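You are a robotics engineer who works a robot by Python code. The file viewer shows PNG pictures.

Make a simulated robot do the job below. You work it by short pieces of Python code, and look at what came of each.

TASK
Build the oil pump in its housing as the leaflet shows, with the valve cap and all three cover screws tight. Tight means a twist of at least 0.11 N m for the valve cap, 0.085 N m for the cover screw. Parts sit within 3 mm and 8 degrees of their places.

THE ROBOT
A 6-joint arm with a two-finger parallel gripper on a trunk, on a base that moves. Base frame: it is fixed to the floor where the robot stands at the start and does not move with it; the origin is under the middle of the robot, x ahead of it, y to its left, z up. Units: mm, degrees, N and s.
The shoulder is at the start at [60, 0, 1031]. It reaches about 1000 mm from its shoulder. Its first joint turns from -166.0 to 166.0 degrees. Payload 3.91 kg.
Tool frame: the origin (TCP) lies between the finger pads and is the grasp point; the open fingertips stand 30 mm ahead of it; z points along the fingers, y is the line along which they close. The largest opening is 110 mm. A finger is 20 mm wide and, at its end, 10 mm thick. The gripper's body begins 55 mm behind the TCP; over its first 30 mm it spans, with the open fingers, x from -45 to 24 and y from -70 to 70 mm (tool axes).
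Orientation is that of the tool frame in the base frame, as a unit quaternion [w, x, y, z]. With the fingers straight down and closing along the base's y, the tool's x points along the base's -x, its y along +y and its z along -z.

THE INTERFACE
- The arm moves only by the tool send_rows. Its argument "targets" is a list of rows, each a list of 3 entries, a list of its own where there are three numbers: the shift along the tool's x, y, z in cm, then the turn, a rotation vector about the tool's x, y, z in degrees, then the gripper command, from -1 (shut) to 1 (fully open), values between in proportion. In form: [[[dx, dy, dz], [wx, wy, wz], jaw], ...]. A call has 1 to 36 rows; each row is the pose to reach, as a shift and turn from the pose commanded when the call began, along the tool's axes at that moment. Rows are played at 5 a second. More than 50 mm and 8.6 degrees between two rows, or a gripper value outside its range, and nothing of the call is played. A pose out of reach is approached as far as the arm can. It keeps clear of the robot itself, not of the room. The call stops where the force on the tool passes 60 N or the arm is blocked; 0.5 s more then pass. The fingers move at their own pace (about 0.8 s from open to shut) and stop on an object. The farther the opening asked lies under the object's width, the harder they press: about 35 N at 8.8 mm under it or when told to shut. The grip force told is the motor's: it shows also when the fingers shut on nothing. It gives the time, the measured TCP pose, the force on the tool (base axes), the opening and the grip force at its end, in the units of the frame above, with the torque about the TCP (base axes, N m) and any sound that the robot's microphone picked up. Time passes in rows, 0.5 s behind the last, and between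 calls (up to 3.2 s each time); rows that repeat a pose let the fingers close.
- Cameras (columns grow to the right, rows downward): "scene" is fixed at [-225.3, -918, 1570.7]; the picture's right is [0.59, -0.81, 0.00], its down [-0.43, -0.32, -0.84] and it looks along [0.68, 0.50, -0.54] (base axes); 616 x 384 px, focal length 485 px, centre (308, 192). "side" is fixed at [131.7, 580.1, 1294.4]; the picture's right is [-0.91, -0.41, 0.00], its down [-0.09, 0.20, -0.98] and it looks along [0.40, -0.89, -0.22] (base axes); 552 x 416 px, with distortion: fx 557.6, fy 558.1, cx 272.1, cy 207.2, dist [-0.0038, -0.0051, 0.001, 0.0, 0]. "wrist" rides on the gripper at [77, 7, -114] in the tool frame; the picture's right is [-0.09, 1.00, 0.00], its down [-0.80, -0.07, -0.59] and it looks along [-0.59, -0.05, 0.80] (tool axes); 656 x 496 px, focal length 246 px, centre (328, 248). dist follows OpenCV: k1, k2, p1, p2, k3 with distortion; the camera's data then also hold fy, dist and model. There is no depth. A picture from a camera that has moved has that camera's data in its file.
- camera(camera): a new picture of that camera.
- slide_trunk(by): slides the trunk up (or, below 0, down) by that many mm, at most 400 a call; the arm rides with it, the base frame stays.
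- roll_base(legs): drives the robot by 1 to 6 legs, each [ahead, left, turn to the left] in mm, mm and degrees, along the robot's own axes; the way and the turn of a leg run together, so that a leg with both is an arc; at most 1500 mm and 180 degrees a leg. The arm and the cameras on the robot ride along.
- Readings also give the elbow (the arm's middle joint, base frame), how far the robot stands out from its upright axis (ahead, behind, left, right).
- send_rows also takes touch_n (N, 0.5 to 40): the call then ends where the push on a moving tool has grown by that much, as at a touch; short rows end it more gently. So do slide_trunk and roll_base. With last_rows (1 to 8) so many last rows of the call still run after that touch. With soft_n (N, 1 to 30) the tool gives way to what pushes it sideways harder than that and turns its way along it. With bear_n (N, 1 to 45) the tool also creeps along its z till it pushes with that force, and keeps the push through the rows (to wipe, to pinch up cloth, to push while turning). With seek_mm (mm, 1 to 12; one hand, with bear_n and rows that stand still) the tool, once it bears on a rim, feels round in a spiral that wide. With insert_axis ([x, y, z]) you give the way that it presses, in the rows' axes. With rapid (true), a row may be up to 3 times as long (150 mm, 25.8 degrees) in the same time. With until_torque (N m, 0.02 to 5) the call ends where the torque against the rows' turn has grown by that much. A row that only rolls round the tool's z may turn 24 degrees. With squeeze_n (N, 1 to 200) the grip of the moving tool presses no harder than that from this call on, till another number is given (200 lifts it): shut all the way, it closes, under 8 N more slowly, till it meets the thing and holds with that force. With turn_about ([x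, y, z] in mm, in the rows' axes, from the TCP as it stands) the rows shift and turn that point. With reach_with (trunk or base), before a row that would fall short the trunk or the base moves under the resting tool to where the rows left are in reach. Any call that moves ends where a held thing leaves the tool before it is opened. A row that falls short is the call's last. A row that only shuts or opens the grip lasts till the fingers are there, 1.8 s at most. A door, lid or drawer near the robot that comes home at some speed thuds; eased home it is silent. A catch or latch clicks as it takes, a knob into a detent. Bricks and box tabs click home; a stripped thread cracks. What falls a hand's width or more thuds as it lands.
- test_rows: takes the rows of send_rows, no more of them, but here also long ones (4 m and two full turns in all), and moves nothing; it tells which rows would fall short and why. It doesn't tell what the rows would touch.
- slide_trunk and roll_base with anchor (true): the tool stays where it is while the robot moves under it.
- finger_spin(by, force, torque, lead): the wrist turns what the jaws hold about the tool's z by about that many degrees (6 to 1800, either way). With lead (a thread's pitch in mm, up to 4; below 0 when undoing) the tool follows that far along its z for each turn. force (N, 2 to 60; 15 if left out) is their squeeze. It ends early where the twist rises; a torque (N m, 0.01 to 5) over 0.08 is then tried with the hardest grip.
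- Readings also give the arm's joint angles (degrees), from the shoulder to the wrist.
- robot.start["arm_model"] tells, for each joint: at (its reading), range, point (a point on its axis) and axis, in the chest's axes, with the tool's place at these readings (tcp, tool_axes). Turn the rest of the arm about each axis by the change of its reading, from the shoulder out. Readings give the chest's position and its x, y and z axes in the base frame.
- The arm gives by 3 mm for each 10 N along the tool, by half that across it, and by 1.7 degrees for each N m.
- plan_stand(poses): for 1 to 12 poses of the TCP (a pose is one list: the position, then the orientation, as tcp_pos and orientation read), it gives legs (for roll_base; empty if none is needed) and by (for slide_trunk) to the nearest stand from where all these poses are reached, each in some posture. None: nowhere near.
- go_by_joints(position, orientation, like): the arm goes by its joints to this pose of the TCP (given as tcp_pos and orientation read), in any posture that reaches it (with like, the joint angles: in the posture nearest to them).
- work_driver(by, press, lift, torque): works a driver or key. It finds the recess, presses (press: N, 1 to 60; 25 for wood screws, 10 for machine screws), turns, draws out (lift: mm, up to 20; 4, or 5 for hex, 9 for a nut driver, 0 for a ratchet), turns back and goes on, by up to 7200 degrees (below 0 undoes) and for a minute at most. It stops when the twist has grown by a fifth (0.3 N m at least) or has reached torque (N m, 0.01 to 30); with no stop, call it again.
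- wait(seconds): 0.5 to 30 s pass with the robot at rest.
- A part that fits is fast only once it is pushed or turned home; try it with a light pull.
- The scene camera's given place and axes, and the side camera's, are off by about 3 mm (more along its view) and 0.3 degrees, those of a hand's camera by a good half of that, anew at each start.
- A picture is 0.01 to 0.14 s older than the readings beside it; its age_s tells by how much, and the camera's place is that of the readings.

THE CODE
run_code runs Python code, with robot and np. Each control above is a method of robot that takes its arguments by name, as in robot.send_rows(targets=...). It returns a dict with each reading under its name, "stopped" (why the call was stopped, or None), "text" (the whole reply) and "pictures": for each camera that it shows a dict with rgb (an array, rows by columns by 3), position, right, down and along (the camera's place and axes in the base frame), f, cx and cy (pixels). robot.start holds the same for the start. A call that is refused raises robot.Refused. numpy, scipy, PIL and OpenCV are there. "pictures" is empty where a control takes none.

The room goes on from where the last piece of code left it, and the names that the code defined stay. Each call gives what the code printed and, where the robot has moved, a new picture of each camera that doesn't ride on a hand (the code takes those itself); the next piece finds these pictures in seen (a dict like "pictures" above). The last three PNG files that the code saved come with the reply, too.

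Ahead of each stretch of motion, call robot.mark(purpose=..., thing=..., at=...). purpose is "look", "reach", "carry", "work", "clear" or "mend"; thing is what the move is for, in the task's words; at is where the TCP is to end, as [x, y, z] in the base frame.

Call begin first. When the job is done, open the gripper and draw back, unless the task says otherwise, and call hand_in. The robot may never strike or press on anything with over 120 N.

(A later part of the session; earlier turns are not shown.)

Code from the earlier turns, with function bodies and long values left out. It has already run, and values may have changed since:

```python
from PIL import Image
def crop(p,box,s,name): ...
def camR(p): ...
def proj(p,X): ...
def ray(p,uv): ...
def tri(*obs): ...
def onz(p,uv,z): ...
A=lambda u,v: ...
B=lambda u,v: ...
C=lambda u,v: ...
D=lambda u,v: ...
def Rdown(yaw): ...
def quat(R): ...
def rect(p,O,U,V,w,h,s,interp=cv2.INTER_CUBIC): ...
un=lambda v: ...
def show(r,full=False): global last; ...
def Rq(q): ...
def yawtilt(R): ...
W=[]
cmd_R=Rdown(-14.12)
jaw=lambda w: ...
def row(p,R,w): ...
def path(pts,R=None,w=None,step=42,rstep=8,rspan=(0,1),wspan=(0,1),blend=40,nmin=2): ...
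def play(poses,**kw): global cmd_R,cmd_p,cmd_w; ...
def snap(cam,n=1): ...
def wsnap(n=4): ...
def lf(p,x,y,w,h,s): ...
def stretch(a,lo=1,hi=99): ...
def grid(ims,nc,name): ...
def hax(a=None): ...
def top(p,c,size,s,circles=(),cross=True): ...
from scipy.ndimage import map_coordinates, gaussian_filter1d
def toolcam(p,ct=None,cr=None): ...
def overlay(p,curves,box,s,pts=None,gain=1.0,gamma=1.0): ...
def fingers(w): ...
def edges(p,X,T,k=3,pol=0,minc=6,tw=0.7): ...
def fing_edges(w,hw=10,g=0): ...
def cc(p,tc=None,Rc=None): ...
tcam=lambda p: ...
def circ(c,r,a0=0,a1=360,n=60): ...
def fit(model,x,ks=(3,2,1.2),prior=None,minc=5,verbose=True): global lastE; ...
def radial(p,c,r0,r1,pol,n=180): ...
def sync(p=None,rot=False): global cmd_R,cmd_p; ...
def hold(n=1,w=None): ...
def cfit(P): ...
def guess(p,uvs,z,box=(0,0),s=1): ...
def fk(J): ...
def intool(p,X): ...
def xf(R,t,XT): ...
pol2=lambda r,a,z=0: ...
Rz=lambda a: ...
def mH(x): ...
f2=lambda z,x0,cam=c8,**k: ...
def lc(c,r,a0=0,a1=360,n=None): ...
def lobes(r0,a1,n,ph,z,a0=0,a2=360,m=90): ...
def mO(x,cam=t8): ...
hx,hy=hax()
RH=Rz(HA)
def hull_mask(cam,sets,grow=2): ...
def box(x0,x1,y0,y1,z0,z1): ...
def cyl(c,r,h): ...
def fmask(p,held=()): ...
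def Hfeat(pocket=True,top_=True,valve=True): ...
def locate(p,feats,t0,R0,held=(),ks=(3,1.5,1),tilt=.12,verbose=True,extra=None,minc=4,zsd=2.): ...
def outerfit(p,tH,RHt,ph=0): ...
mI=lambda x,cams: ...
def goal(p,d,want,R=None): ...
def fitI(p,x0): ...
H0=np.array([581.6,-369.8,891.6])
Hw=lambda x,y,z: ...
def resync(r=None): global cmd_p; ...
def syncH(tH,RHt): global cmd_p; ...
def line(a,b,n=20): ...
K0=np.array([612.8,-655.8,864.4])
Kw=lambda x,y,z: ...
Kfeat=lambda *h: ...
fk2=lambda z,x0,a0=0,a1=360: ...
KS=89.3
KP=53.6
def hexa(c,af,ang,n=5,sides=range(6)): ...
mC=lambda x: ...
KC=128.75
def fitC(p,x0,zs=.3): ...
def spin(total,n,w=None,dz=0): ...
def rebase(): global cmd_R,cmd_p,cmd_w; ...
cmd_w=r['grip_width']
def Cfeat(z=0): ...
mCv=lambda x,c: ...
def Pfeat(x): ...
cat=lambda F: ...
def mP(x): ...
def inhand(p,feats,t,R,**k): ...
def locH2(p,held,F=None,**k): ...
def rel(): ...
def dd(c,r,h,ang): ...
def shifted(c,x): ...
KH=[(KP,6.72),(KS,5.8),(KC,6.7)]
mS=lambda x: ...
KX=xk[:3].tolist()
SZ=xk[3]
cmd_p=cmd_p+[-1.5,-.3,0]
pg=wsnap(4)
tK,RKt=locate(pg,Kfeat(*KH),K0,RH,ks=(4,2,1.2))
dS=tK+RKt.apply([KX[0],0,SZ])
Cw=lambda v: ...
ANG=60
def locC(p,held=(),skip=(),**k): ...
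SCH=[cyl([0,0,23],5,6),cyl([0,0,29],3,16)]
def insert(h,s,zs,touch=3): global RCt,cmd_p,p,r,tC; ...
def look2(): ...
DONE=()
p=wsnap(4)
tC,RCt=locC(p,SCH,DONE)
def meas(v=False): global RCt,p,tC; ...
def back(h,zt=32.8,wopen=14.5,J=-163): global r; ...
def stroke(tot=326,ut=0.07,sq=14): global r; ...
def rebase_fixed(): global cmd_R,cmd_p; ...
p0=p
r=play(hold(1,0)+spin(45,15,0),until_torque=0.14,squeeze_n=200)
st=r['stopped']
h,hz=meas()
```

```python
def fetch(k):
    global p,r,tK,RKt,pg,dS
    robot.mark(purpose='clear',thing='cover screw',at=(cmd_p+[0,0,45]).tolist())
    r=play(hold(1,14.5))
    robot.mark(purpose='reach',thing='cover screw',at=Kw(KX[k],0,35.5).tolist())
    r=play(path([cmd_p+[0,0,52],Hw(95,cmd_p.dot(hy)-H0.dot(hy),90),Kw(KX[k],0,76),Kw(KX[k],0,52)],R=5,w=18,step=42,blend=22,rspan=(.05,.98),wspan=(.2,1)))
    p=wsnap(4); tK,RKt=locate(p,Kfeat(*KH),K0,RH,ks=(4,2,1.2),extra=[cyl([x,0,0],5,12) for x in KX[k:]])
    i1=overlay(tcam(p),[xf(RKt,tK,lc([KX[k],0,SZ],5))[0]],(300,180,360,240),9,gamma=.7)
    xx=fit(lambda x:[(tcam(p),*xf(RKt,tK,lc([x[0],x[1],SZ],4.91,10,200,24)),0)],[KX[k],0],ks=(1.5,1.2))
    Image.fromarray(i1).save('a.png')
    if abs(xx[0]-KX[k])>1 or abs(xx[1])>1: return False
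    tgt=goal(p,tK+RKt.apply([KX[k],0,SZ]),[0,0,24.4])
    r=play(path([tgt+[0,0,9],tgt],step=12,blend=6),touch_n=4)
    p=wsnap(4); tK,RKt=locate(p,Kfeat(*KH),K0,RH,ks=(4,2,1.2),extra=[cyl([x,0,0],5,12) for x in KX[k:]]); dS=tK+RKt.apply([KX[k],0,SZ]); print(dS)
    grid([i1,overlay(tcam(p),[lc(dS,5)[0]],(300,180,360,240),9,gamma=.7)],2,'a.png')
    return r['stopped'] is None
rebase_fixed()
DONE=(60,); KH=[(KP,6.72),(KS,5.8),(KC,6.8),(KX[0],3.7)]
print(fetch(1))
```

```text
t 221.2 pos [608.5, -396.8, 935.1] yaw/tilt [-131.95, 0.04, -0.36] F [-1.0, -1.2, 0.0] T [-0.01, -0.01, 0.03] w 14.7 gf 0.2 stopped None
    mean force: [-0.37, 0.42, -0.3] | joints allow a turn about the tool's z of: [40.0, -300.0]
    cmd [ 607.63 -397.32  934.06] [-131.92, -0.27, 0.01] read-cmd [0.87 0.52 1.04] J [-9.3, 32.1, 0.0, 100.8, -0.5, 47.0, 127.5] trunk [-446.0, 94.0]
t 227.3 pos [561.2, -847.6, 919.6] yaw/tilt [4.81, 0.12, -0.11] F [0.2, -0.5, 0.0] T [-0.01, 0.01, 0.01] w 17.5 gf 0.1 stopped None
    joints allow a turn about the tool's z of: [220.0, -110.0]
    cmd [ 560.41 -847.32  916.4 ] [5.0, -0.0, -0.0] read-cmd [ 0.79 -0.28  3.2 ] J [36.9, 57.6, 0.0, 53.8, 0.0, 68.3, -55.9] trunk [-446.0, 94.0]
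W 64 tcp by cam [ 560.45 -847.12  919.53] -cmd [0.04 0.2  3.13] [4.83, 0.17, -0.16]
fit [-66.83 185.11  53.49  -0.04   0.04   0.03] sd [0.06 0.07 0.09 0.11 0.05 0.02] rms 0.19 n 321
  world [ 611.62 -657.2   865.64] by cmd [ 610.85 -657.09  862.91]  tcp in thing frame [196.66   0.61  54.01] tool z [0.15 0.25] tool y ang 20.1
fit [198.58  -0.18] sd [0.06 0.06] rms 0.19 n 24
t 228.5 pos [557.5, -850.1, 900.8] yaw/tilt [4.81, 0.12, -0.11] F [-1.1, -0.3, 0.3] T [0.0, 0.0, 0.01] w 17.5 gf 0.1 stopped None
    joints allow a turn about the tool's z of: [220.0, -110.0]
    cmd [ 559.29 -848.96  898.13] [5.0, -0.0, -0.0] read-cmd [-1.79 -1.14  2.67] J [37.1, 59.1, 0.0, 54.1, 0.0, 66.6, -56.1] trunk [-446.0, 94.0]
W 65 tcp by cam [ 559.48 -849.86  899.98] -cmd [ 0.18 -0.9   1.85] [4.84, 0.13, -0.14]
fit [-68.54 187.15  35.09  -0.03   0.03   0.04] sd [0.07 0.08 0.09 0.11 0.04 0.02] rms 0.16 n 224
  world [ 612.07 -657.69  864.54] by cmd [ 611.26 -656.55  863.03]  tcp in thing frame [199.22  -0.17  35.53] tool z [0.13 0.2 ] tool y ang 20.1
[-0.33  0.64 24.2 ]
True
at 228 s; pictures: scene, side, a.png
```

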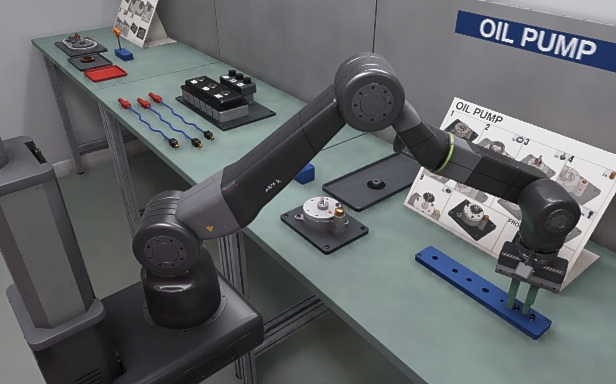

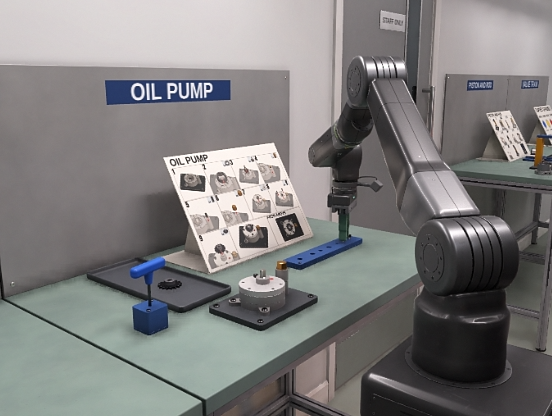

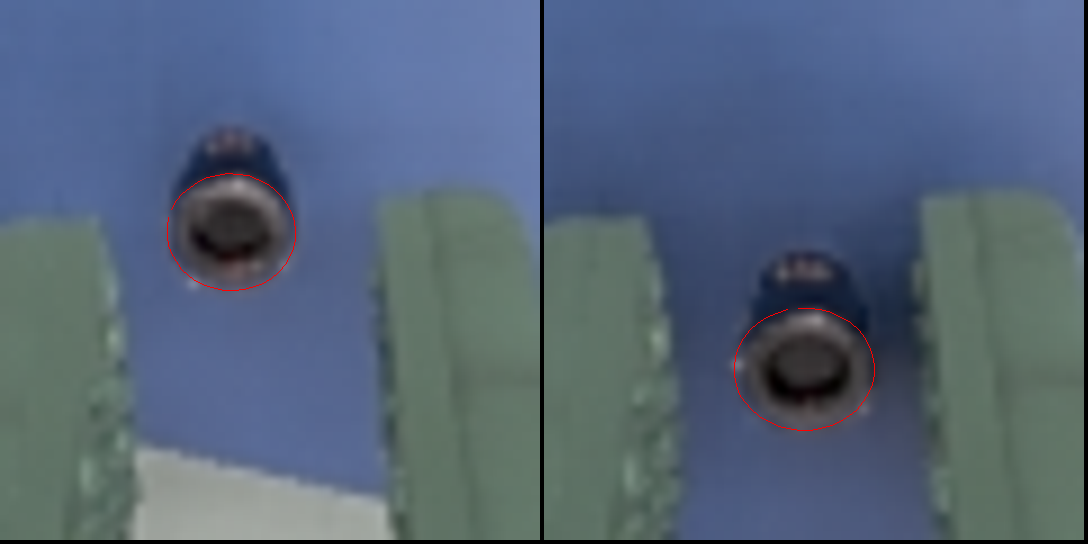

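```python
def bring(k,yaw):
    global p,r,tK,RKt,pg,dS,tC,RCt
    a=cmd_p+cmd_R.apply([dS[0]*.8,dS[1]*.8,0])
    r=play([(a,cmd_R,cmd_w),(a,cmd_R,0)],squeeze_n=18); pg=wsnap(4)
    tK,RKt=locate(pg,Kfeat(*KH),K0,RH,ks=(4,2,1.2),extra=[cyl([x,0,0],5,12) for x in KX[k:]]); dS=tK+RKt.apply([KX[k],0,SZ]); print(dS)
    tgt=Cw(pol2(38,ANG,45+6))
    robot.mark(purpose='carry',thing='cover screw',at=Cw(pol2(38,ANG,35)).tolist())
    if not 7<r['grip_width']<11: return False
    r=play(path([cmd_p+[0,0,70],tgt+[0,0,38],tgt],R=yaw,step=42,blend=28,rspan=(.06,.96)))
    p=wsnap(6); tC,RCt=locC(p,SCH,DONE); print('hole in tool',tC+RCt.apply(pol2(38,ANG)))
    Image.fromarray(overlay(tcam(p),[],(200,60,460,290),4,gamma=.8,pts=lastE)).save('b.png')
    grid([overlay(tcam(q),[lc(dS*[1,0,1],5)[0],lc(dS*[1,0,1]+[0,0,20],2.9)[0]],(300,180,360,240),9,gamma=.7) for q in (pg,p)],2,'a.png')
    return True
cmd_p=cmd_p+[0,0,1.5]
ANG=300; print(bring(1,110))
```

```text
t 229.7 pos [559.6, -848.7, 899.2] yaw/tilt [4.7, 0.11, 0.12] F [0.9, -0.5, 0.7] T [0.03, -0.01, -0.04] w 9.0 gf 21.7 stopped None
    joints allow a turn about the tool's z of: [220.0, -110.0]
    cmd [ 559.51 -848.42  899.63] [5.0, -0.0, -0.0] read-cmd [ 0.09 -0.28 -0.43] J [37.0, 59.2, 0.0, 53.9, 0.0, 66.8, -56.0] trunk [-446.0, 94.0]
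W 66 tcp by cam [ 560.17 -847.75  901.01] -cmd [0.66 0.67 1.38] [4.8, 0.08, 0.09]
fit [-67.53 186.26  35.18  -0.02   0.02  -0.04] sd [0.06 0.07 0.09 0.11 0.04 0.02] rms 0.18 n 245
  world [ 611.92 -656.44  866.2 ] by cmd [ 610.56 -656.99  864.45]  tcp in thing frame [198.18   0.68  34.86] tool z [-0.09  0.07] tool y ang 20.14
[ 0.81 -0.15 23.53]
t 234.6 pos [545.3, -377.4, 951.4] yaw/tilt [109.7, 0.25, -0.04] F [0.1, 0.2, -0.1] T [0.0, -0.04, 0.02] w 9.1 gf 21.9 stopped None
    joints allow a turn about the tool's z of: [280.0, -60.0]
    cmd [ 545.23 -379.35  953.7 ] [110.0, 0.0, 0.0] read-cmd [ 0.07  1.95 -2.3 ] J [-11.4, 23.6, 0.0, 110.6, -0.1, 45.5, -112.5] trunk [-446.0, 94.0]
W 67 tcp by cam [ 546.54 -377.9   951.45] -cmd [ 1.31  1.45 -2.25] [109.8, 0.22, -0.06]
fit [  4.54 -35.94  49.52   0.     0.29   0.01] sd [0.03 0.03 0.05 0.04 0.04 0.03] rms 0.18 n 204
  world [ 582.08 -370.04  902.06] by cmd [ 580.56 -371.32  904.18]  tcp in thing frame [ 16.6  -32.26  49.48] tool z [0.29 0.23] tool y ang 124.92
hole in tool [ 1.28  1.92 49.48]
True
at 235 s; pictures: scene, side, b.png, a.png
```

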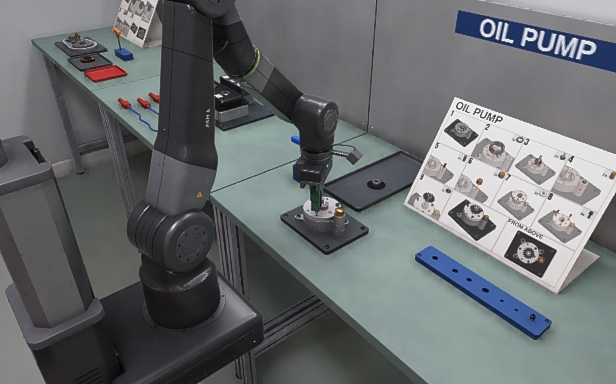

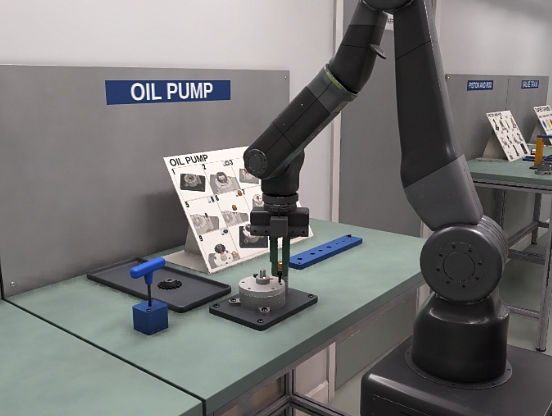

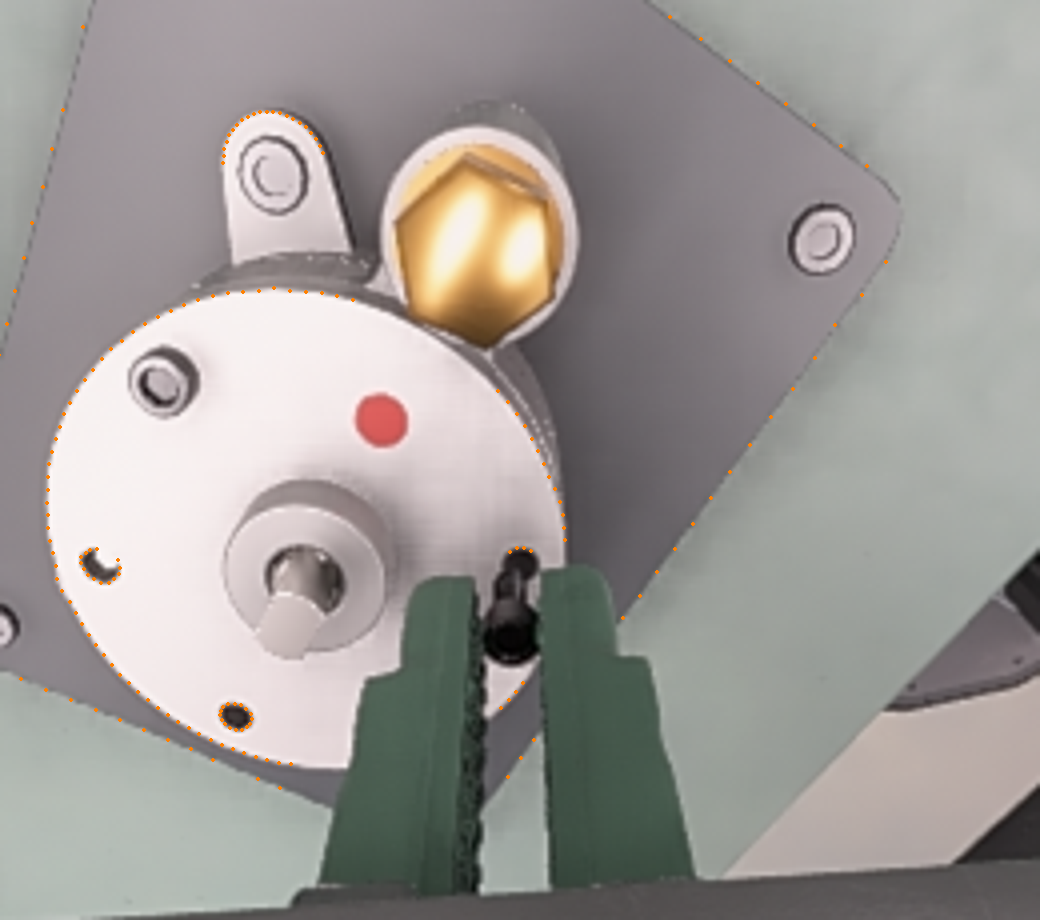

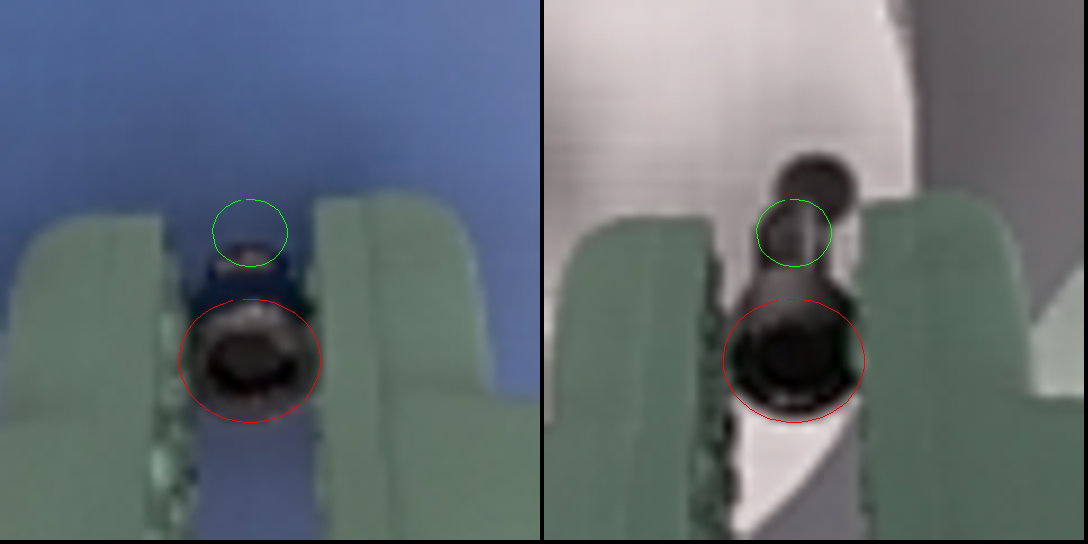

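```python
h=insert(tC+RCt.apply(pol2(38,ANG)),[.9,.25],(1.5,3.5,5.2,7,9,11.5,13.5,15.3,16.8,18.3))
```

```text
t 236.9 pos [544.4, -379.0, 937.9] yaw/tilt [109.7, 0.25, -0.04] F [-2.0, 0.6, 1.3] T [0.03, 0.03, -0.02] w 9.0 gf 21.4 stopped stopped in row 9: the force on the tool changed by as much as was asked; the commanded pose now lies on the row's line, as far along as the tool got
    joints allow a turn about the tool's z of: [280.0, -60.0] | stopped in row 9: the force on the tool changed by as much as was asked; the commanded pose now lies on the row's line, as far along as the tool got
    cmd [ 543.79 -380.27  935.4 ] [110.0, 0.0, 0.0] read-cmd [0.61 1.27 2.5 ] J [-11.1, 25.4, 0.0, 111.5, 0.0, 42.9, -112.8] trunk [-446.0, 94.0]
W 68 tcp by cam [ 545.47 -379.49  938.38] -cmd [1.68 0.78 2.98] [109.71, 0.18, -0.12]
fit [  3.49 -38.05  35.18  -0.02   0.23  -0.07] sd [0.03 0.03 0.05 0.04 0.04 0.03] rms 0.17 n 185
  world [ 582.58 -370.01  903.29] by cmd [ 580.74 -370.54  900.22]  tcp in thing frame [ 18.73 -33.34  35.15] tool z [0.29 0.22] tool y ang 124.9
hole in tool [ 0.24 -0.19 35.15]
at 237 s; pictures: scene, side, a.png
```

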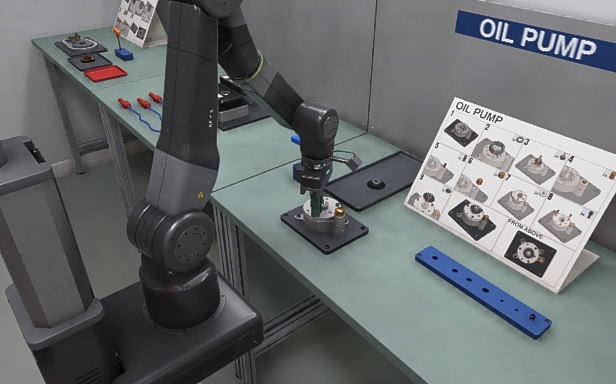

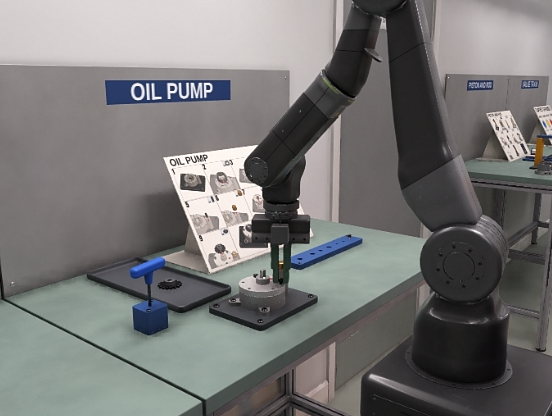

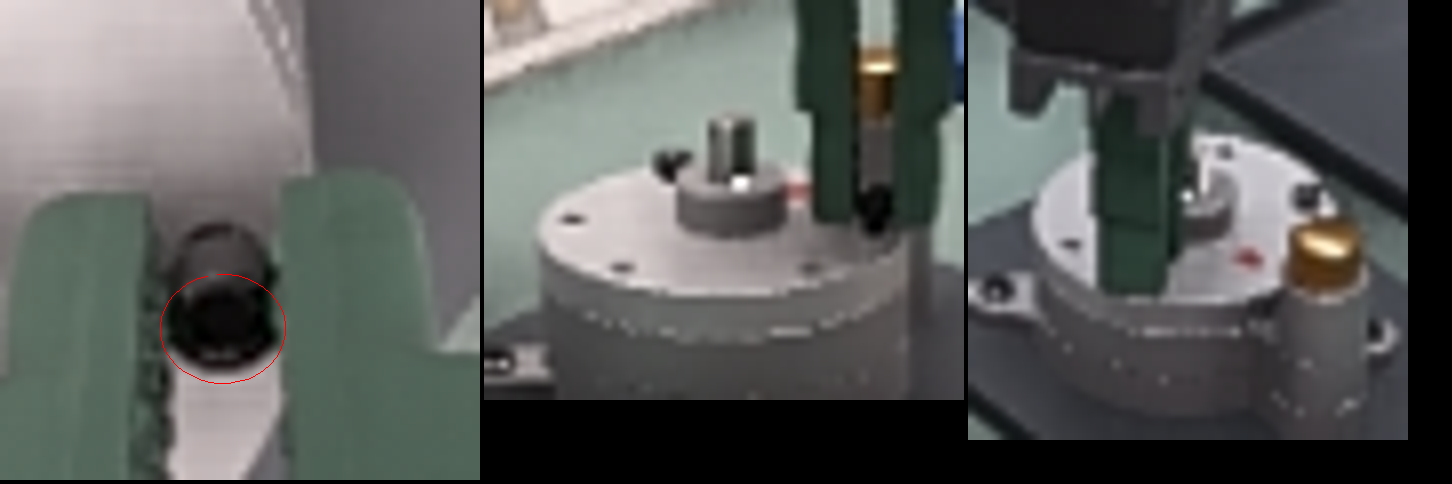

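```python
def rundown(n=6):
    global h,hz,r
    for k in range(n):
        back(h*[0,0,1],33.4); h,hz=meas()
        if np.abs(h[:2]).max()>1.5 or h[2]<31.8: print('off'); return False
        a=cmd_p+(cmd_R.apply([h[0],h[1],0])*.7 if np.abs(h[:2]).max()>.55 else 0); tot=326; m=14
        r=play([(a,cmd_R,cmd_w)]*int(np.abs(h[:2]).max()>.55)+[(a,cmd_R,0)]+[(a+[0,0,-.9*j/m],cmd_R*Rz(tot*j/m),0) for j in range(1,m+1)],until_torque=.07,squeeze_n=16)
        st=r['stopped']; h,hz=meas()
        if st: rebase_fixed(); return True
    return False
def start():
    global h,hz,r
    robot.mark(purpose='work',thing='cover screw',at=Cw(pol2(38,ANG,32)).tolist())
    z=h[2]; tot=164-last['joint angles'][6]
    r=play(spin(tot,int(np.ceil(tot/23.6))),bear_n=2.5,until_torque=0.08); st=r['stopped']
    h,hz=meas(); print('sank',z-h[2]); return st is None and z-h[2]>.45
if start(): print(rundown(5))
look2()
```

```text
t 240.2 pos [545.1, -379.2, 936.7] yaw/tilt [-167.03, -0.1, -0.13] F [-2.6, 0.2, 1.7] T [-0.04, 0.0, -0.03] w 8.9 gf 20.9 stopped None
    joints allow a turn about the tool's z of: [0.0, -330.0]
    cmd [ 543.79 -380.27  939.37] [-166.8, 0.0, 0.0] read-cmd [ 1.31  1.07 -2.67] J [-11.2, 25.7, 0.0, 111.3, -0.2, 43.1, 164.2] trunk [-446.0, 94.0]
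W 69 tcp by cam [ 546.09 -378.68  937.03] -cmd [ 2.3   1.59 -2.34] [-167.07, -0.3, -0.14]
   hole in tool [ 0.44  0.18 34.18] head top 7.3 tilt [ 0.18 -0.01]
sank 0.9719684080765063
t 243.9 pos [545.4, -379.5, 935.8] yaw/tilt [160.42, -0.02, -0.11] F [0.0, 1.0, -0.7] T [0.01, 0.03, -0.01] w 14.8 gf 0.0 stopped None
    joints allow a turn about the tool's z of: [330.0, -10.0]
    cmd [ 543.79 -380.27  938.59] [160.4, 0.0, 0.0] read-cmd [ 1.61  0.77 -2.79] J [-11.2, 25.8, 0.0, 111.5, -0.2, 42.7, -163.3] trunk [-446.0, 94.0]
W 70 tcp by cam [ 545.51 -379.41  936.55] -cmd [ 1.73  0.87 -2.04] [160.53, -0.16, -0.09]
   hole in tool [ 0.35  0.31 32.45] head top 7.4 tilt [0.27 0.1 ]
t 248.1 pos [545.1, -378.4, 934.4] yaw/tilt [-165.75, 0.34, 0.04] F [-1.2, 0.2, -0.2] T [-0.01, 0.05, 0.02] w 9.0 gf 17.1 stopped None
    joints allow a turn about the tool's z of: [10.0, -330.0]
    cmd [ 543.79 -380.27  937.69] [-165.6, 0.0, 0.0] read-cmd [ 1.31  1.87 -3.29] J [-11.1, 25.9, 0.0, 111.7, -0.1, 42.2, 162.8] trunk [-446.0, 94.0]
W 71 tcp by cam [ 544.44 -378.55  934.36] -cmd [ 0.66  1.72 -3.32] [-165.74, 0.2, -0.13]
   hole in tool [ 0.84  0.2  31.4 ] head top 6.4 tilt [0.08 0.3 ]
t 252.0 pos [546.0, -380.3, 937.0] yaw/tilt [160.42, 0.07, -0.25] F [-0.1, -0.4, 0.0] T [-0.06, -0.02, 0.01] w 15.1 gf 0.1 stopped None
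    joints allow a turn about the tool's z of: [330.0, -10.0]
    cmd [ 543.78 -380.27  939.68] [160.2, 0.0, 0.0] read-cmd [ 2.22 -0.03 -2.68] J [-11.1, 25.6, 0.0, 111.5, -0.3, 42.8, -163.1] trunk [-446.0, 94.0]
W 72 tcp by cam [ 544.88 -378.36  937.74] -cmd [ 1.1   1.91 -1.94] [160.31, 0.06, -0.15]
   hole in tool [ 0.06 -0.74 33.82] head top 6.6 tilt [0.36 0.25]
t 256.1 pos [545.1, -380.5, 936.5] yaw/tilt [-165.99, -0.23, -0.03] F [-2.6, -0.1, -0.5] T [0.04, 0.02, 0.01] w 8.4 gf 22.6 stopped None
    joints allow a turn about the tool's z of: [10.0, -330.0]
    cmd [ 544.   -379.8   938.78] [-165.8, 0.0, 0.0] read-cmd [ 1.1  -0.7  -2.28] J [-11.1, 25.9, 0.0, 111.4, -0.1, 42.9, 163.0] trunk [-446.0, 94.0]
W 73 tcp by cam [ 545.47 -378.41  934.76] -cmd [ 1.47  1.39 -4.02] [-166.03, -0.26, -0.05]
   hole in tool [ 0.54  0.22 32.64] head top 5.5 tilt [ 0.11 -0.09]
t 260.0 pos [545.9, -380.0, 936.0] yaw/tilt [160.19, -0.04, -0.23] F [0.1, 1.0, 0.0] T [-0.02, 0.03, 0.02] w 14.2 gf 0.0 stopped None
    joints allow a turn about the tool's z of: [330.0, -10.0]
    cmd [ 544.   -379.8   939.54] [160.2, 0.0, 0.0] read-cmd [ 1.9  -0.2  -3.54] J [-11.3, 25.7, 0.0, 111.5, -0.2, 42.7, -162.8] trunk [-446.0, 94.0]
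W 74 tcp by cam [ 545.79 -378.73  937.05] -cmd [ 1.79  1.07 -2.49] [160.24, -0.16, -0.08]
   hole in tool [ 0.24  0.93 33.26] head top 5.4 tilt [0.26 0.17]
t 264.0 pos [545.1, -379.7, 936.0] yaw/tilt [-166.33, 0.01, -0.11] F [-2.5, -0.4, 0.9] T [0.01, 0.09, -0.02] w 9.2 gf 14.7 stopped None
    joints allow a turn about the tool's z of: [10.0, -330.0]
    cmd [ 543.94 -380.47  938.64] [-165.8, 0.0, 0.0] read-cmd [ 1.16  0.77 -2.64] J [-11.2, 25.9, 0.0, 111.5, -0.1, 42.6, 163.3] trunk [-446.0, 94.0]
W 75 tcp by cam [ 544.28 -379.24  935.12] -cmd [ 0.34  1.23 -3.52] [-166.34, -0.08, -0.08]
   hole in tool [ 0.29  0.18 32.33] head top 4.8 tilt [0.12 0.1 ]
t 268.0 pos [546.3, -379.4, 937.2] yaw/tilt [160.55, 0.32, -0.17] F [0.5, 0.7, -0.6] T [-0.02, 0.0, -0.01] w 14.2 gf 0.1 stopped None
    joints allow a turn about the tool's z of: [330.0, -10.0]
    cmd [ 543.94 -380.47  939.71] [160.5, 0.0, 0.0] read-cmd [ 2.36  1.07 -2.51] J [-11.1, 25.5, 0.0, 111.6, -0.1, 42.7, -163.4] trunk [-446.0, 94.0]
W 76 tcp by cam [ 545.01 -379.66  938.  ] -cmd [ 1.07  0.81 -1.71] [160.39, 0.2, -0.1]
   hole in tool [ 0.31 -0.19 34.34] head top 5.0 tilt [0.11 0.37]
t 272.1 pos [546.7, -379.1, 936.9] yaw/tilt [-165.64, 0.26, -0.2] F [1.0, 2.1, 0.8] T [0.01, 0.06, 0.03] w 7.8 gf 27.1 stopped None
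    joints allow a turn about the tool's z of: [10.0, -330.0]
    cmd [ 543.94 -380.47  938.81] [-165.5, 0.0, 0.0] read-cmd [ 2.76  1.37 -1.91] J [-11.3, 25.7, 0.0, 111.6, -0.3, 42.4, 163.1] trunk [-446.0, 94.0]
W 77 tcp by cam [ 546.32 -378.86  936.68] -cmd [ 2.38  1.61 -2.13] [-165.77, 0.14, -0.31]
   hole in tool [-0.27  0.18 33.  ] head top 4.5 tilt [0.25 0.35]
t 276.0 pos [544.7, -380.3, 936.2] yaw/tilt [160.42, -0.13, -0.09] F [0.2, -0.4, -0.1] T [-0.01, 0.04, 0.0] w 14.8 gf 0.0 stopped None
    joints allow a turn about the tool's z of: [330.0, -10.0]
    cmd [ 543.94 -380.47  939.22] [160.6, 0.0, 0.0] read-cmd [ 0.76  0.17 -3.02] J [-11.0, 25.7, 0.0, 111.4, -0.2, 42.8, -163.4] trunk [-446.0, 94.0]
W 78 tcp by cam [ 544.86 -379.66  936.84] -cmd [ 0.92  0.8  -2.38] [160.38, -0.08, -0.1]
   hole in tool [ 0.12 -0.83 33.36] head top 6.6 tilt [0.24 0.12]
t 280.0 pos [546.0, -379.3, 935.9] yaw/tilt [-99.82, -0.18, -0.15] F [-1.5, 1.1, 0.8] T [0.0, 0.02, -0.06] w 7.8 gf 20.6 stopped stopped in row 15: the torque grew by the amount asked; the commanded pose is now the measured one
    joints allow a turn about the tool's z of: [70.0, -270.0] | stopped in row 15: the torque grew by the amount asked; the commanded pose is now the measured one
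    cmd [ 544.21 -379.95  938.32] [-165.4, 0.0, 0.0] read-cmd [ 1.79  0.65 -2.42] J [-11.2, 25.9, 0.0, 111.4, -0.2, 43.0, 97.3] trunk [-446.0, 94.0]
W 79 tcp by cam [ 544.72 -379.85  936.53] -cmd [ 0.51  0.1  -1.78] [-100.04, -0.28, -0.18]
   hole in tool [ 0.11  0.4  32.67] head top 5.4 tilt [ 0.15 -0.25]
True
at 280 s; pictures: scene, side, a.png
```

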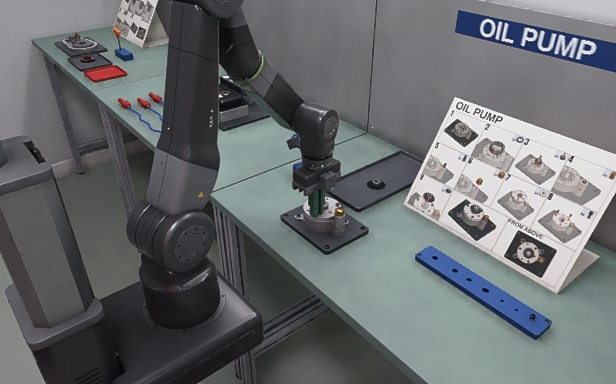

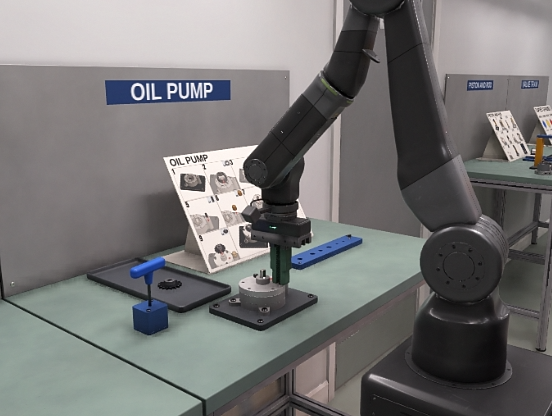

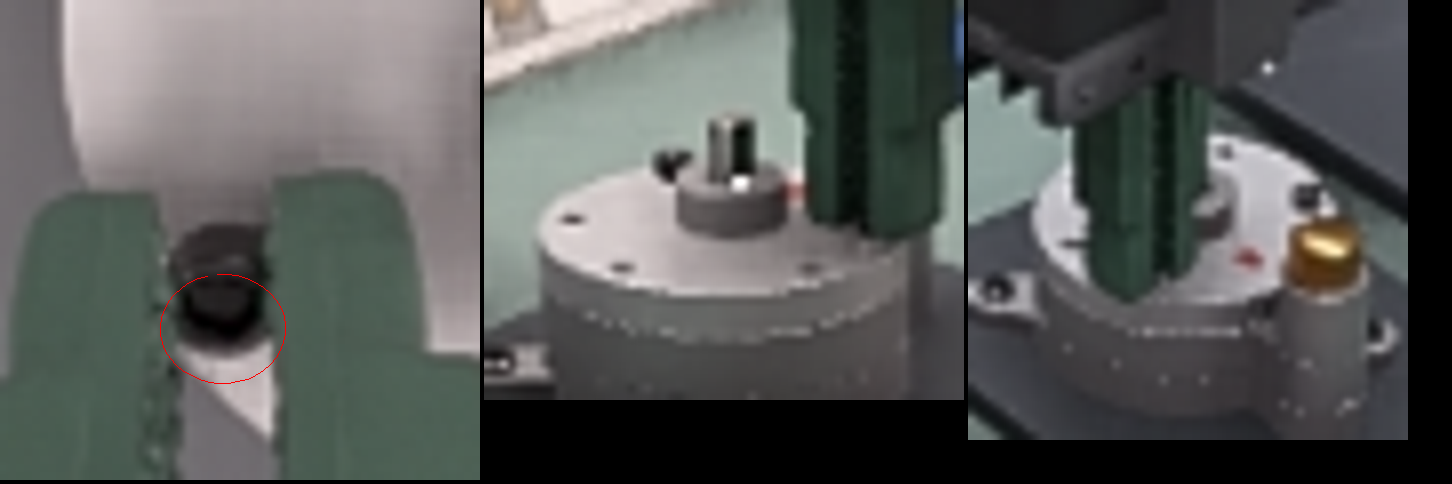

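```python
DONE=(60,300); KH=KH+[(KX[1],3.7)]
ok=fetch(2)
if ok and np.abs(dS[:2]).max()<1.5 and 22.8<dS[2]<25.8:
    ANG=180; print(bring(2,110))
```

```text
t 280.8 pos [546.0, -379.3, 936.2] yaw/tilt [-99.82, -0.34, -0.13] F [0.0, 0.5, 0.0] T [0.02, 0.0, -0.01] w 15.0 gf 0.1 stopped None
    mean force: [-0.58, 0.53, 0.36] | joints allow a turn about the tool's z of: [70.0, -270.0]
    cmd [ 544.98 -379.34  935.37] [-100.04, -0.28, -0.18] read-cmd [1.02 0.04 0.83] J [-11.2, 25.8, 0.0, 111.4, -0.2, 43.1, 97.3] trunk [-446.0, 94.0]
t 285.6 pos [552.8, -880.2, 916.9] yaw/tilt [4.93, 0.23, 0.01] F [0.4, 0.1, -0.9] T [-0.01, 0.0, 0.01] w 18.1 gf 0.1 stopped None
    joints allow a turn about the tool's z of: [230.0, -110.0]
    cmd [ 551.99 -878.07  916.4 ] [5.0, -0.0, -0.0] read-cmd [ 0.81 -2.13  0.5 ] J [39.1, 60.7, 0.0, 47.4, 0.1, 71.6, -58.2] trunk [-446.0, 94.0]
W 80 tcp by cam [ 554.14 -879.7   917.15] -cmd [ 2.14 -1.63  0.75] [4.9, 0.26, 0.1]
fit [-76.78 216.08  53.18  -0.     0.14   0.04] sd [0.06 0.08 0.08 0.1  0.04 0.02] rms 0.20 n 337
  world [ 612.4  -657.76  864.61] by cmd [ 609.65 -656.13  863.22]  tcp in thing frame [229.32   2.2   53.08] tool z [-0.03  0.23] tool y ang 20.17
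fit [230.42   0.07] sd [0.06 0.06] rms 0.14 n 24
t 286.8 pos [552.0, -878.7, 900.5] yaw/tilt [4.93, 0.23, 0.01] F [-0.4, 1.0, 0.0] T [-0.04, -0.03, 0.0] w 18.1 gf 0.1 stopped None
    joints allow a turn about the tool's z of: [230.0, -110.0]
    cmd [ 549.6  -878.47  899.05] [5.0, -0.0, -0.0] read-cmd [ 2.4  -0.23  1.45] J [39.3, 61.7, 0.0, 48.5, 0.1, 69.6, -58.3] trunk [-446.0, 94.0]
W 81 tcp by cam [ 550.39 -879.07  900.15] -cmd [ 0.79 -0.6   1.1 ] [4.9, 0.19, 0.16]
fit [-79.35 215.44  35.61  -0.01   0.19   0.06] sd [0.09 0.11 0.1  0.11 0.04 0.02] rms 0.18 n 213
  world [ 611.15 -657.53  865.38] by cmd [ 609.87 -656.94  863.44]  tcp in thing frame [229.6   -0.38  35.52] tool z [-0.02  0.14] tool y ang 20.15
[-0.01 -0.91 24.18]
t 287.9 pos [551.7, -880.1, 900.1] yaw/tilt [4.93, 0.1, 0.23] F [-0.1, 1.0, 1.4] T [0.02, 0.0, -0.02] w 9.0 gf 21.8 stopped None
    joints allow a turn about the tool's z of: [230.0, -110.0]
    cmd [ 549.67 -879.19  899.05] [5.0, -0.0, -0.0] read-cmd [ 2.03 -0.91  1.05] J [39.3, 61.9, 0.0, 48.1, 0.2, 70.0, -58.4] trunk [-446.0, 94.0]
W 82 tcp by cam [ 550.75 -879.76  900.26] -cmd [ 1.07 -0.56  1.21] [4.92, 0.12, 0.36]
fit [-79.04 215.85  35.77  -0.05   0.13   0.06] sd [0.07 0.09 0.09 0.11 0.04 0.02] rms 0.20 n 235
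  world [ 611.05 -657.71  865.99] by cmd [ 609.6  -657.28  863.28]  tcp in thing frame [230.01   0.18  34.81] tool z [-0.24  0.07] tool y ang 20.17
[ 0.37 -0.42 23.47]
t 293.1 pos [591.6, -332.7, 955.0] yaw/tilt [110.11, 0.23, 0.12] F [0.4, -0.3, -0.4] T [0.02, 0.01, 0.02] w 9.0 gf 22.1 stopped None
    joints allow a turn about the tool's z of: [270.0, -60.0]
    cmd [ 591.87 -332.9   953.7 ] [110.0, -0.0, -0.0] read-cmd [-0.27  0.2   1.3 ] J [-18.2, 27.0, 0.0, 104.4, 0.2, 48.4, -106.1] trunk [-446.0, 94.0]
W 83 tcp by cam [ 591.91 -332.84  954.72] -cmd [0.04 0.06 1.02] [110.01, 0.14, 0.21]
fit [31.9  22.01 52.07 -0.27  0.22 -0.01] sd [0.02 0.02 0.05 0.05 0.03 0.03] rms 0.21 n 225
  world [ 582.27 -370.15  902.5 ] by cmd [ 582.1  -370.4   901.63]  tcp in thing frame [-38.73  -0.68  52.08] tool z [-0.02  0.35] tool y ang 125.15
hole in tool [ 0.82  0.14 52.08]
True
at 293 s; pictures: scene, side, b.png, a.png
```

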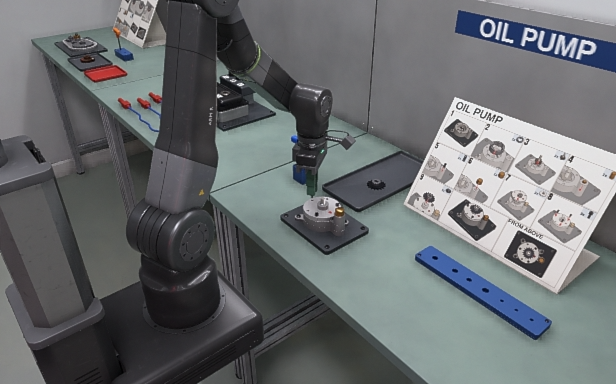

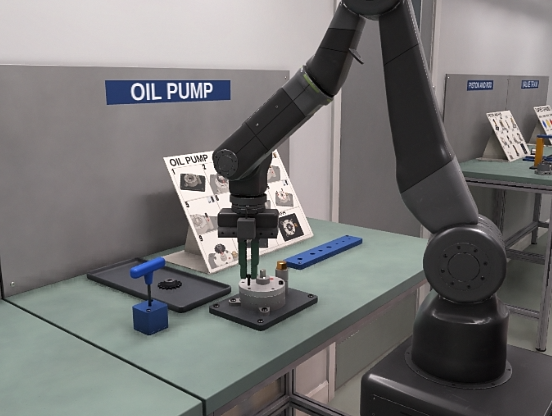

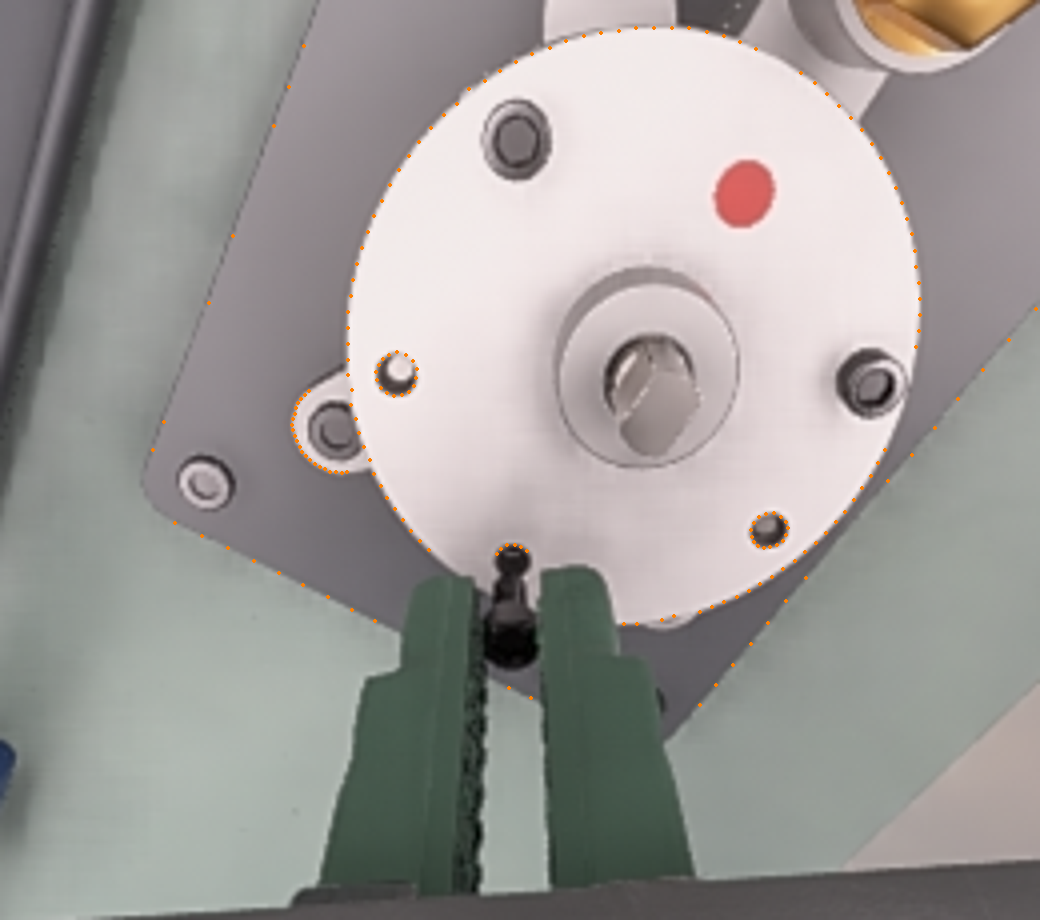

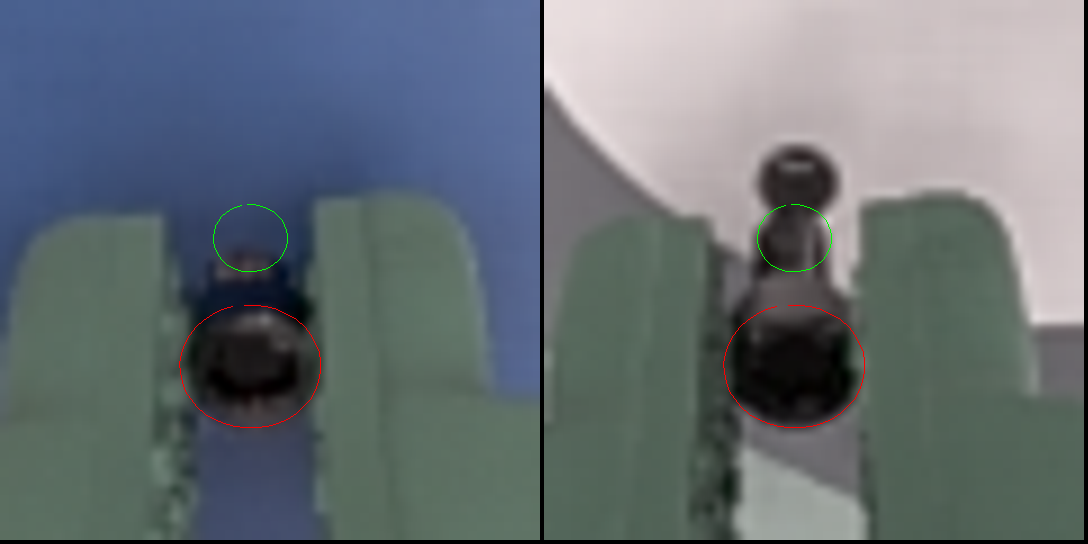

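```python
h=insert(tC+RCt.apply(pol2(38,ANG)),[.5,0],(2.5,5.5,7.8,9.5,11.5,14,16,17.8,19.3,20.8))
if r['stopped'] and 33.5<h[2]<36:
    if start(): print(rundown(5))
    look2()
```

```text
t 295.3 pos [591.9, -333.5, 937.5] yaw/tilt [110.11, 0.23, 0.12] F [1.3, 2.0, -1.1] T [0.0, 0.04, -0.01] w 9.0 gf 21.2 stopped stopped in row 9: the force on the tool changed by as much as was asked; the commanded pose now lies on the row's line, as far along as the tool got
    joints allow a turn about the tool's z of: [270.0, -60.0] | stopped in row 9: the force on the tool changed by as much as was asked; the commanded pose now lies on the row's line, as far along as the tool got
    cmd [ 591.85 -333.25  932.9 ] [110.0, -0.0, -0.0] read-cmd [ 0.05 -0.25  4.6 ] J [-18.1, 29.1, 0.0, 105.2, 0.2, 45.5, -106.2] trunk [-446.0, 94.0]
W 84 tcp by cam [ 591.48 -333.01  938.22] -cmd [-0.37  0.25  5.32] [110.1, 0.19, 0.14]
fit [31.38 21.62 34.74 -0.17  0.21  0.1 ] sd [0.02 0.02 0.05 0.05 0.03 0.03] rms 0.20 n 200
  world [ 582.08 -369.82  903.35] by cmd [ 582.27 -370.14  898.16]  tcp in thing frame [-38.12  -0.56  34.72] tool z [0.03 0.31] tool y ang 125.12
hole in tool [ 0.3  -0.24 34.73]
t 298.4 pos [593.3, -332.6, 935.9] yaw/tilt [-160.19, -0.25, 0.07] F [-2.7, 0.6, 1.4] T [-0.02, 0.05, 0.0] w 8.9 gf 21.7 stopped None
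    joints allow a turn about the tool's z of: [0.0, -330.0]
    cmd [ 591.85 -333.25  936.34] [-160.2, -0.0, -0.0] read-cmd [ 1.45  0.65 -0.44] J [-18.2, 29.4, 0.0, 105.0, 0.1, 45.9, 164.2] trunk [-446.0, 94.0]
W 85 tcp by cam [ 591.79 -333.39  936.77] -cmd [-0.07 -0.13  0.43] [-160.34, -0.28, -0.04]
   hole in tool [ 0.75 -0.08 33.99] head top 7.5 tilt [-0.07 -0.06]
sank 0.7305916159005434
t 302.3 pos [593.7, -333.8, 935.8] yaw/tilt [167.14, 0.14, 0.21] F [0.5, 0.0, -0.4] T [0.0, 0.03, -0.02] w 14.8 gf 0.0 stopped None
    joints allow a turn about the tool's z of: [330.0, -10.0]
    cmd [ 591.85 -333.25  935.75] [167.0, -0.0, -0.0] read-cmd [ 1.85 -0.55  0.05] J [-18.1, 29.5, 0.0, 105.2, 0.2, 45.2, -163.2] trunk [-446.0, 94.0]
W 86 tcp by cam [ 593.3  -332.54  936.08] -cmd [1.45 0.71 0.34] [166.94, 0.11, 0.07]
   hole in tool [-0.21  0.07 32.25] head top 10.1 tilt [-0.13  0.31]
t 306.2 pos [590.8, -331.9, 933.8] yaw/tilt [-159.27, -0.11, -0.02] F [1.5, 1.7, 0.5] T [0.01, -0.06, 0.02] w 8.8 gf 23.1 stopped None
    joints allow a turn about the tool's z of: [10.0, -330.0]
    cmd [ 591.85 -333.25  934.85] [-159.0, -0.0, -0.0] read-cmd [-1.05  1.35 -1.05] J [-18.2, 29.5, 0.0, 105.3, 0.0, 45.3, 163.3] trunk [-446.0, 94.0]
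W 87 tcp by cam [ 591.12 -333.2   935.14] -cmd [-0.73  0.05  0.29] [-159.31, -0.09, -0.07]
   hole in tool [ 0.77 -0.08 31.85] head top 6.6 tilt [-0.08  0.14]
t 310.0 pos [591.1, -332.7, 937.1] yaw/tilt [167.26, -0.11, 0.01] F [0.9, 0.2, -0.7] T [0.01, 0.03, 0.0] w 14.7 gf 0.1 stopped None
    joints allow a turn about the tool's z of: [330.0, -10.0]
    cmd [ 591.85 -333.25  936.4 ] [167.3, -0.0, -0.0] read-cmd [-0.75  0.55  0.7 ] J [-18.2, 29.4, 0.0, 105.2, -0.1, 45.5, -163.1] trunk [-446.0, 94.0]
W 88 tcp by cam [ 591.57 -331.79  936.96] -cmd [-0.28  1.46  0.56] [167.25, -0.24, -0.11]
   hole in tool [ 0.75 -0.3  33.06] head top 9.6 tilt [0.14 0.03]
t 314.2 pos [591.5, -333.3, 935.9] yaw/tilt [-158.68, -0.23, -0.04] F [-0.2, 0.8, 1.4] T [-0.02, -0.02, 0.0] w 8.5 gf 22.9 stopped None
    joints allow a turn about the tool's z of: [10.0, -330.0]
    cmd [ 592.41 -333.16  935.5 ] [-158.7, -0.0, -0.0] read-cmd [-0.91 -0.14  0.4 ] J [-18.2, 29.5, 0.0, 105.1, -0.1, 45.5, 162.9] trunk [-446.0, 94.0]
W 89 tcp by cam [ 591.76 -332.6   935.98] -cmd [-0.66  0.56  0.49] [-158.74, -0.17, -0.15]
   hole in tool [ 0.22 -0.14 32.56] head top 5.6 tilt [0.03 0.12]
t 318.0 pos [593.0, -333.8, 936.1] yaw/tilt [167.14, 0.2, -0.25] F [-1.1, 0.1, -0.3] T [-0.01, 0.01, 0.02] w 14.7 gf 0.1 stopped None
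    joints allow a turn about the tool's z of: [330.0, -10.0]
    cmd [ 592.42 -333.16  936.34] [167.2, -0.0, -0.0] read-cmd [ 0.58 -0.64 -0.24] J [-18.2, 29.4, 0.0, 105.3, -0.3, 45.2, -162.9] trunk [-446.0, 94.0]
W 90 tcp by cam [ 592.41 -334.22  936.25] -cmd [-0.01 -1.06 -0.09] [167.11, 0.05, -0.21]
   hole in tool [ 0.29 -1.14 32.54] head top 8.5 tilt [0.17 0.35]
t 322.1 pos [593.2, -332.4, 933.9] yaw/tilt [-159.27, 0.0, 0.0] F [-1.8, -3.4, -0.4] T [0.0, 0.06, 0.03] w 8.9 gf 20.7 stopped None
    joints allow a turn about the tool's z of: [10.0, -330.0]
    cmd [ 592.79 -332.43  935.44] [-158.8, -0.0, -0.0] read-cmd [ 0.41  0.03 -1.54] J [-18.3, 29.6, 0.0, 105.1, 0.0, 45.4, 163.4] trunk [-446.0, 94.0]
W 91 tcp by cam [ 592.56 -331.38  934.78] -cmd [-0.23  1.05 -0.66] [-159.18, -0.14, 0.02]
   hole in tool [-0.12 -0.04 31.61] head top 5.0 tilt [-0.04  0.07]
t 325.8 pos [593.6, -332.4, 938.0] yaw/tilt [167.83, -0.01, -0.11] F [0.4, -0.5, 0.1] T [0.0, 0.01, 0.01] w 15.0 gf 0.0 stopped None
    joints allow a turn about the tool's z of: [330.0, -10.0]
    cmd [ 592.79 -332.43  937.23] [167.6, -0.0, -0.0] read-cmd [0.81 0.03 0.77] J [-18.4, 29.3, 0.0, 105.1, -0.2, 45.6, -163.5] trunk [-446.0, 94.0]
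W 92 tcp by cam [ 593.07 -331.1   937.74] -cmd [0.27 1.33 0.51] [167.86, -0.11, -0.02]
   hole in tool [-0.08  0.93 34.1 ] head top 7.6 tilt [0.12 0.22]
t 330.0 pos [594.5, -333.6, 935.7] yaw/tilt [-158.91, 0.09, 0.13] F [0.2, 1.8, 1.7] T [0.03, -0.01, 0.04] w 7.7 gf 25.4 stopped None
    joints allow a turn about the tool's z of: [10.0, -330.0]
    cmd [ 592.6  -333.05  936.33] [-158.4, -0.0, -0.0] read-cmd [ 1.9  -0.55 -0.63] J [-18.1, 29.3, 0.0, 105.2, 0.2, 45.3, 162.6] trunk [-446.0, 94.0]
W 93 tcp by cam [ 592.33 -332.62  936.48] -cmd [-0.27  0.43  0.16] [-158.79, 0.12, 0.15]
   hole in tool [-0.29 -0.04 33.18] head top 4.5 tilt [-0.28  0.29]
t 333.6 pos [592.6, -333.0, 937.8] yaw/tilt [167.26, 0.01, 0.11] F [0.1, -0.6, 0.2] T [-0.03, -0.04, 0.0] w 14.7 gf 0.0 stopped None
    joints allow a turn about the tool's z of: [330.0, -10.0]
    cmd [ 592.6  -333.06  936.54] [167.2, -0.0, -0.0] read-cmd [-0.    0.06  1.26] J [-18.2, 29.5, 0.0, 104.9, 0.0, 45.7, -163.2] trunk [-446.0, 94.0]
W 94 tcp by cam [ 593.03 -332.49  935.38] -cmd [ 0.42  0.57 -1.16] [167.28, -0.1, 0.12]
   hole in tool [-0.9   0.28 33.51] head top 6.6 tilt [0.02 0.06]
t 337.4 pos [593.1, -333.9, 936.8] yaw/tilt [-99.41, -0.16, 0.01] F [0.0, 0.1, -1.1] T [-0.02, 0.02, -0.04] w 7.9 gf 20.9 stopped stopped in row 15: the torque grew by the amount asked; the commanded pose is now the measured one
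    joints allow a turn about the tool's z of: [70.0, -270.0] | stopped in row 15: the torque grew by the amount asked; the commanded pose is now the measured one
    cmd [ 591.94 -333.11  935.64] [-158.8, -0.0, -0.0] read-cmd [ 1.16 -0.79  1.16] J [-18.2, 29.4, 0.0, 105.2, -0.1, 45.5, 103.5] trunk [-446.0, 94.0]
W 95 tcp by cam [ 592.43 -333.32  935.49] -cmd [ 0.49 -0.21 -0.15] [-99.4, -0.2, -0.1]
   hole in tool [ 1.2   0.32 33.06] head top 6.0 tilt [-0.1  -0.14]
True
at 337 s; pictures: scene, side, a.png
```

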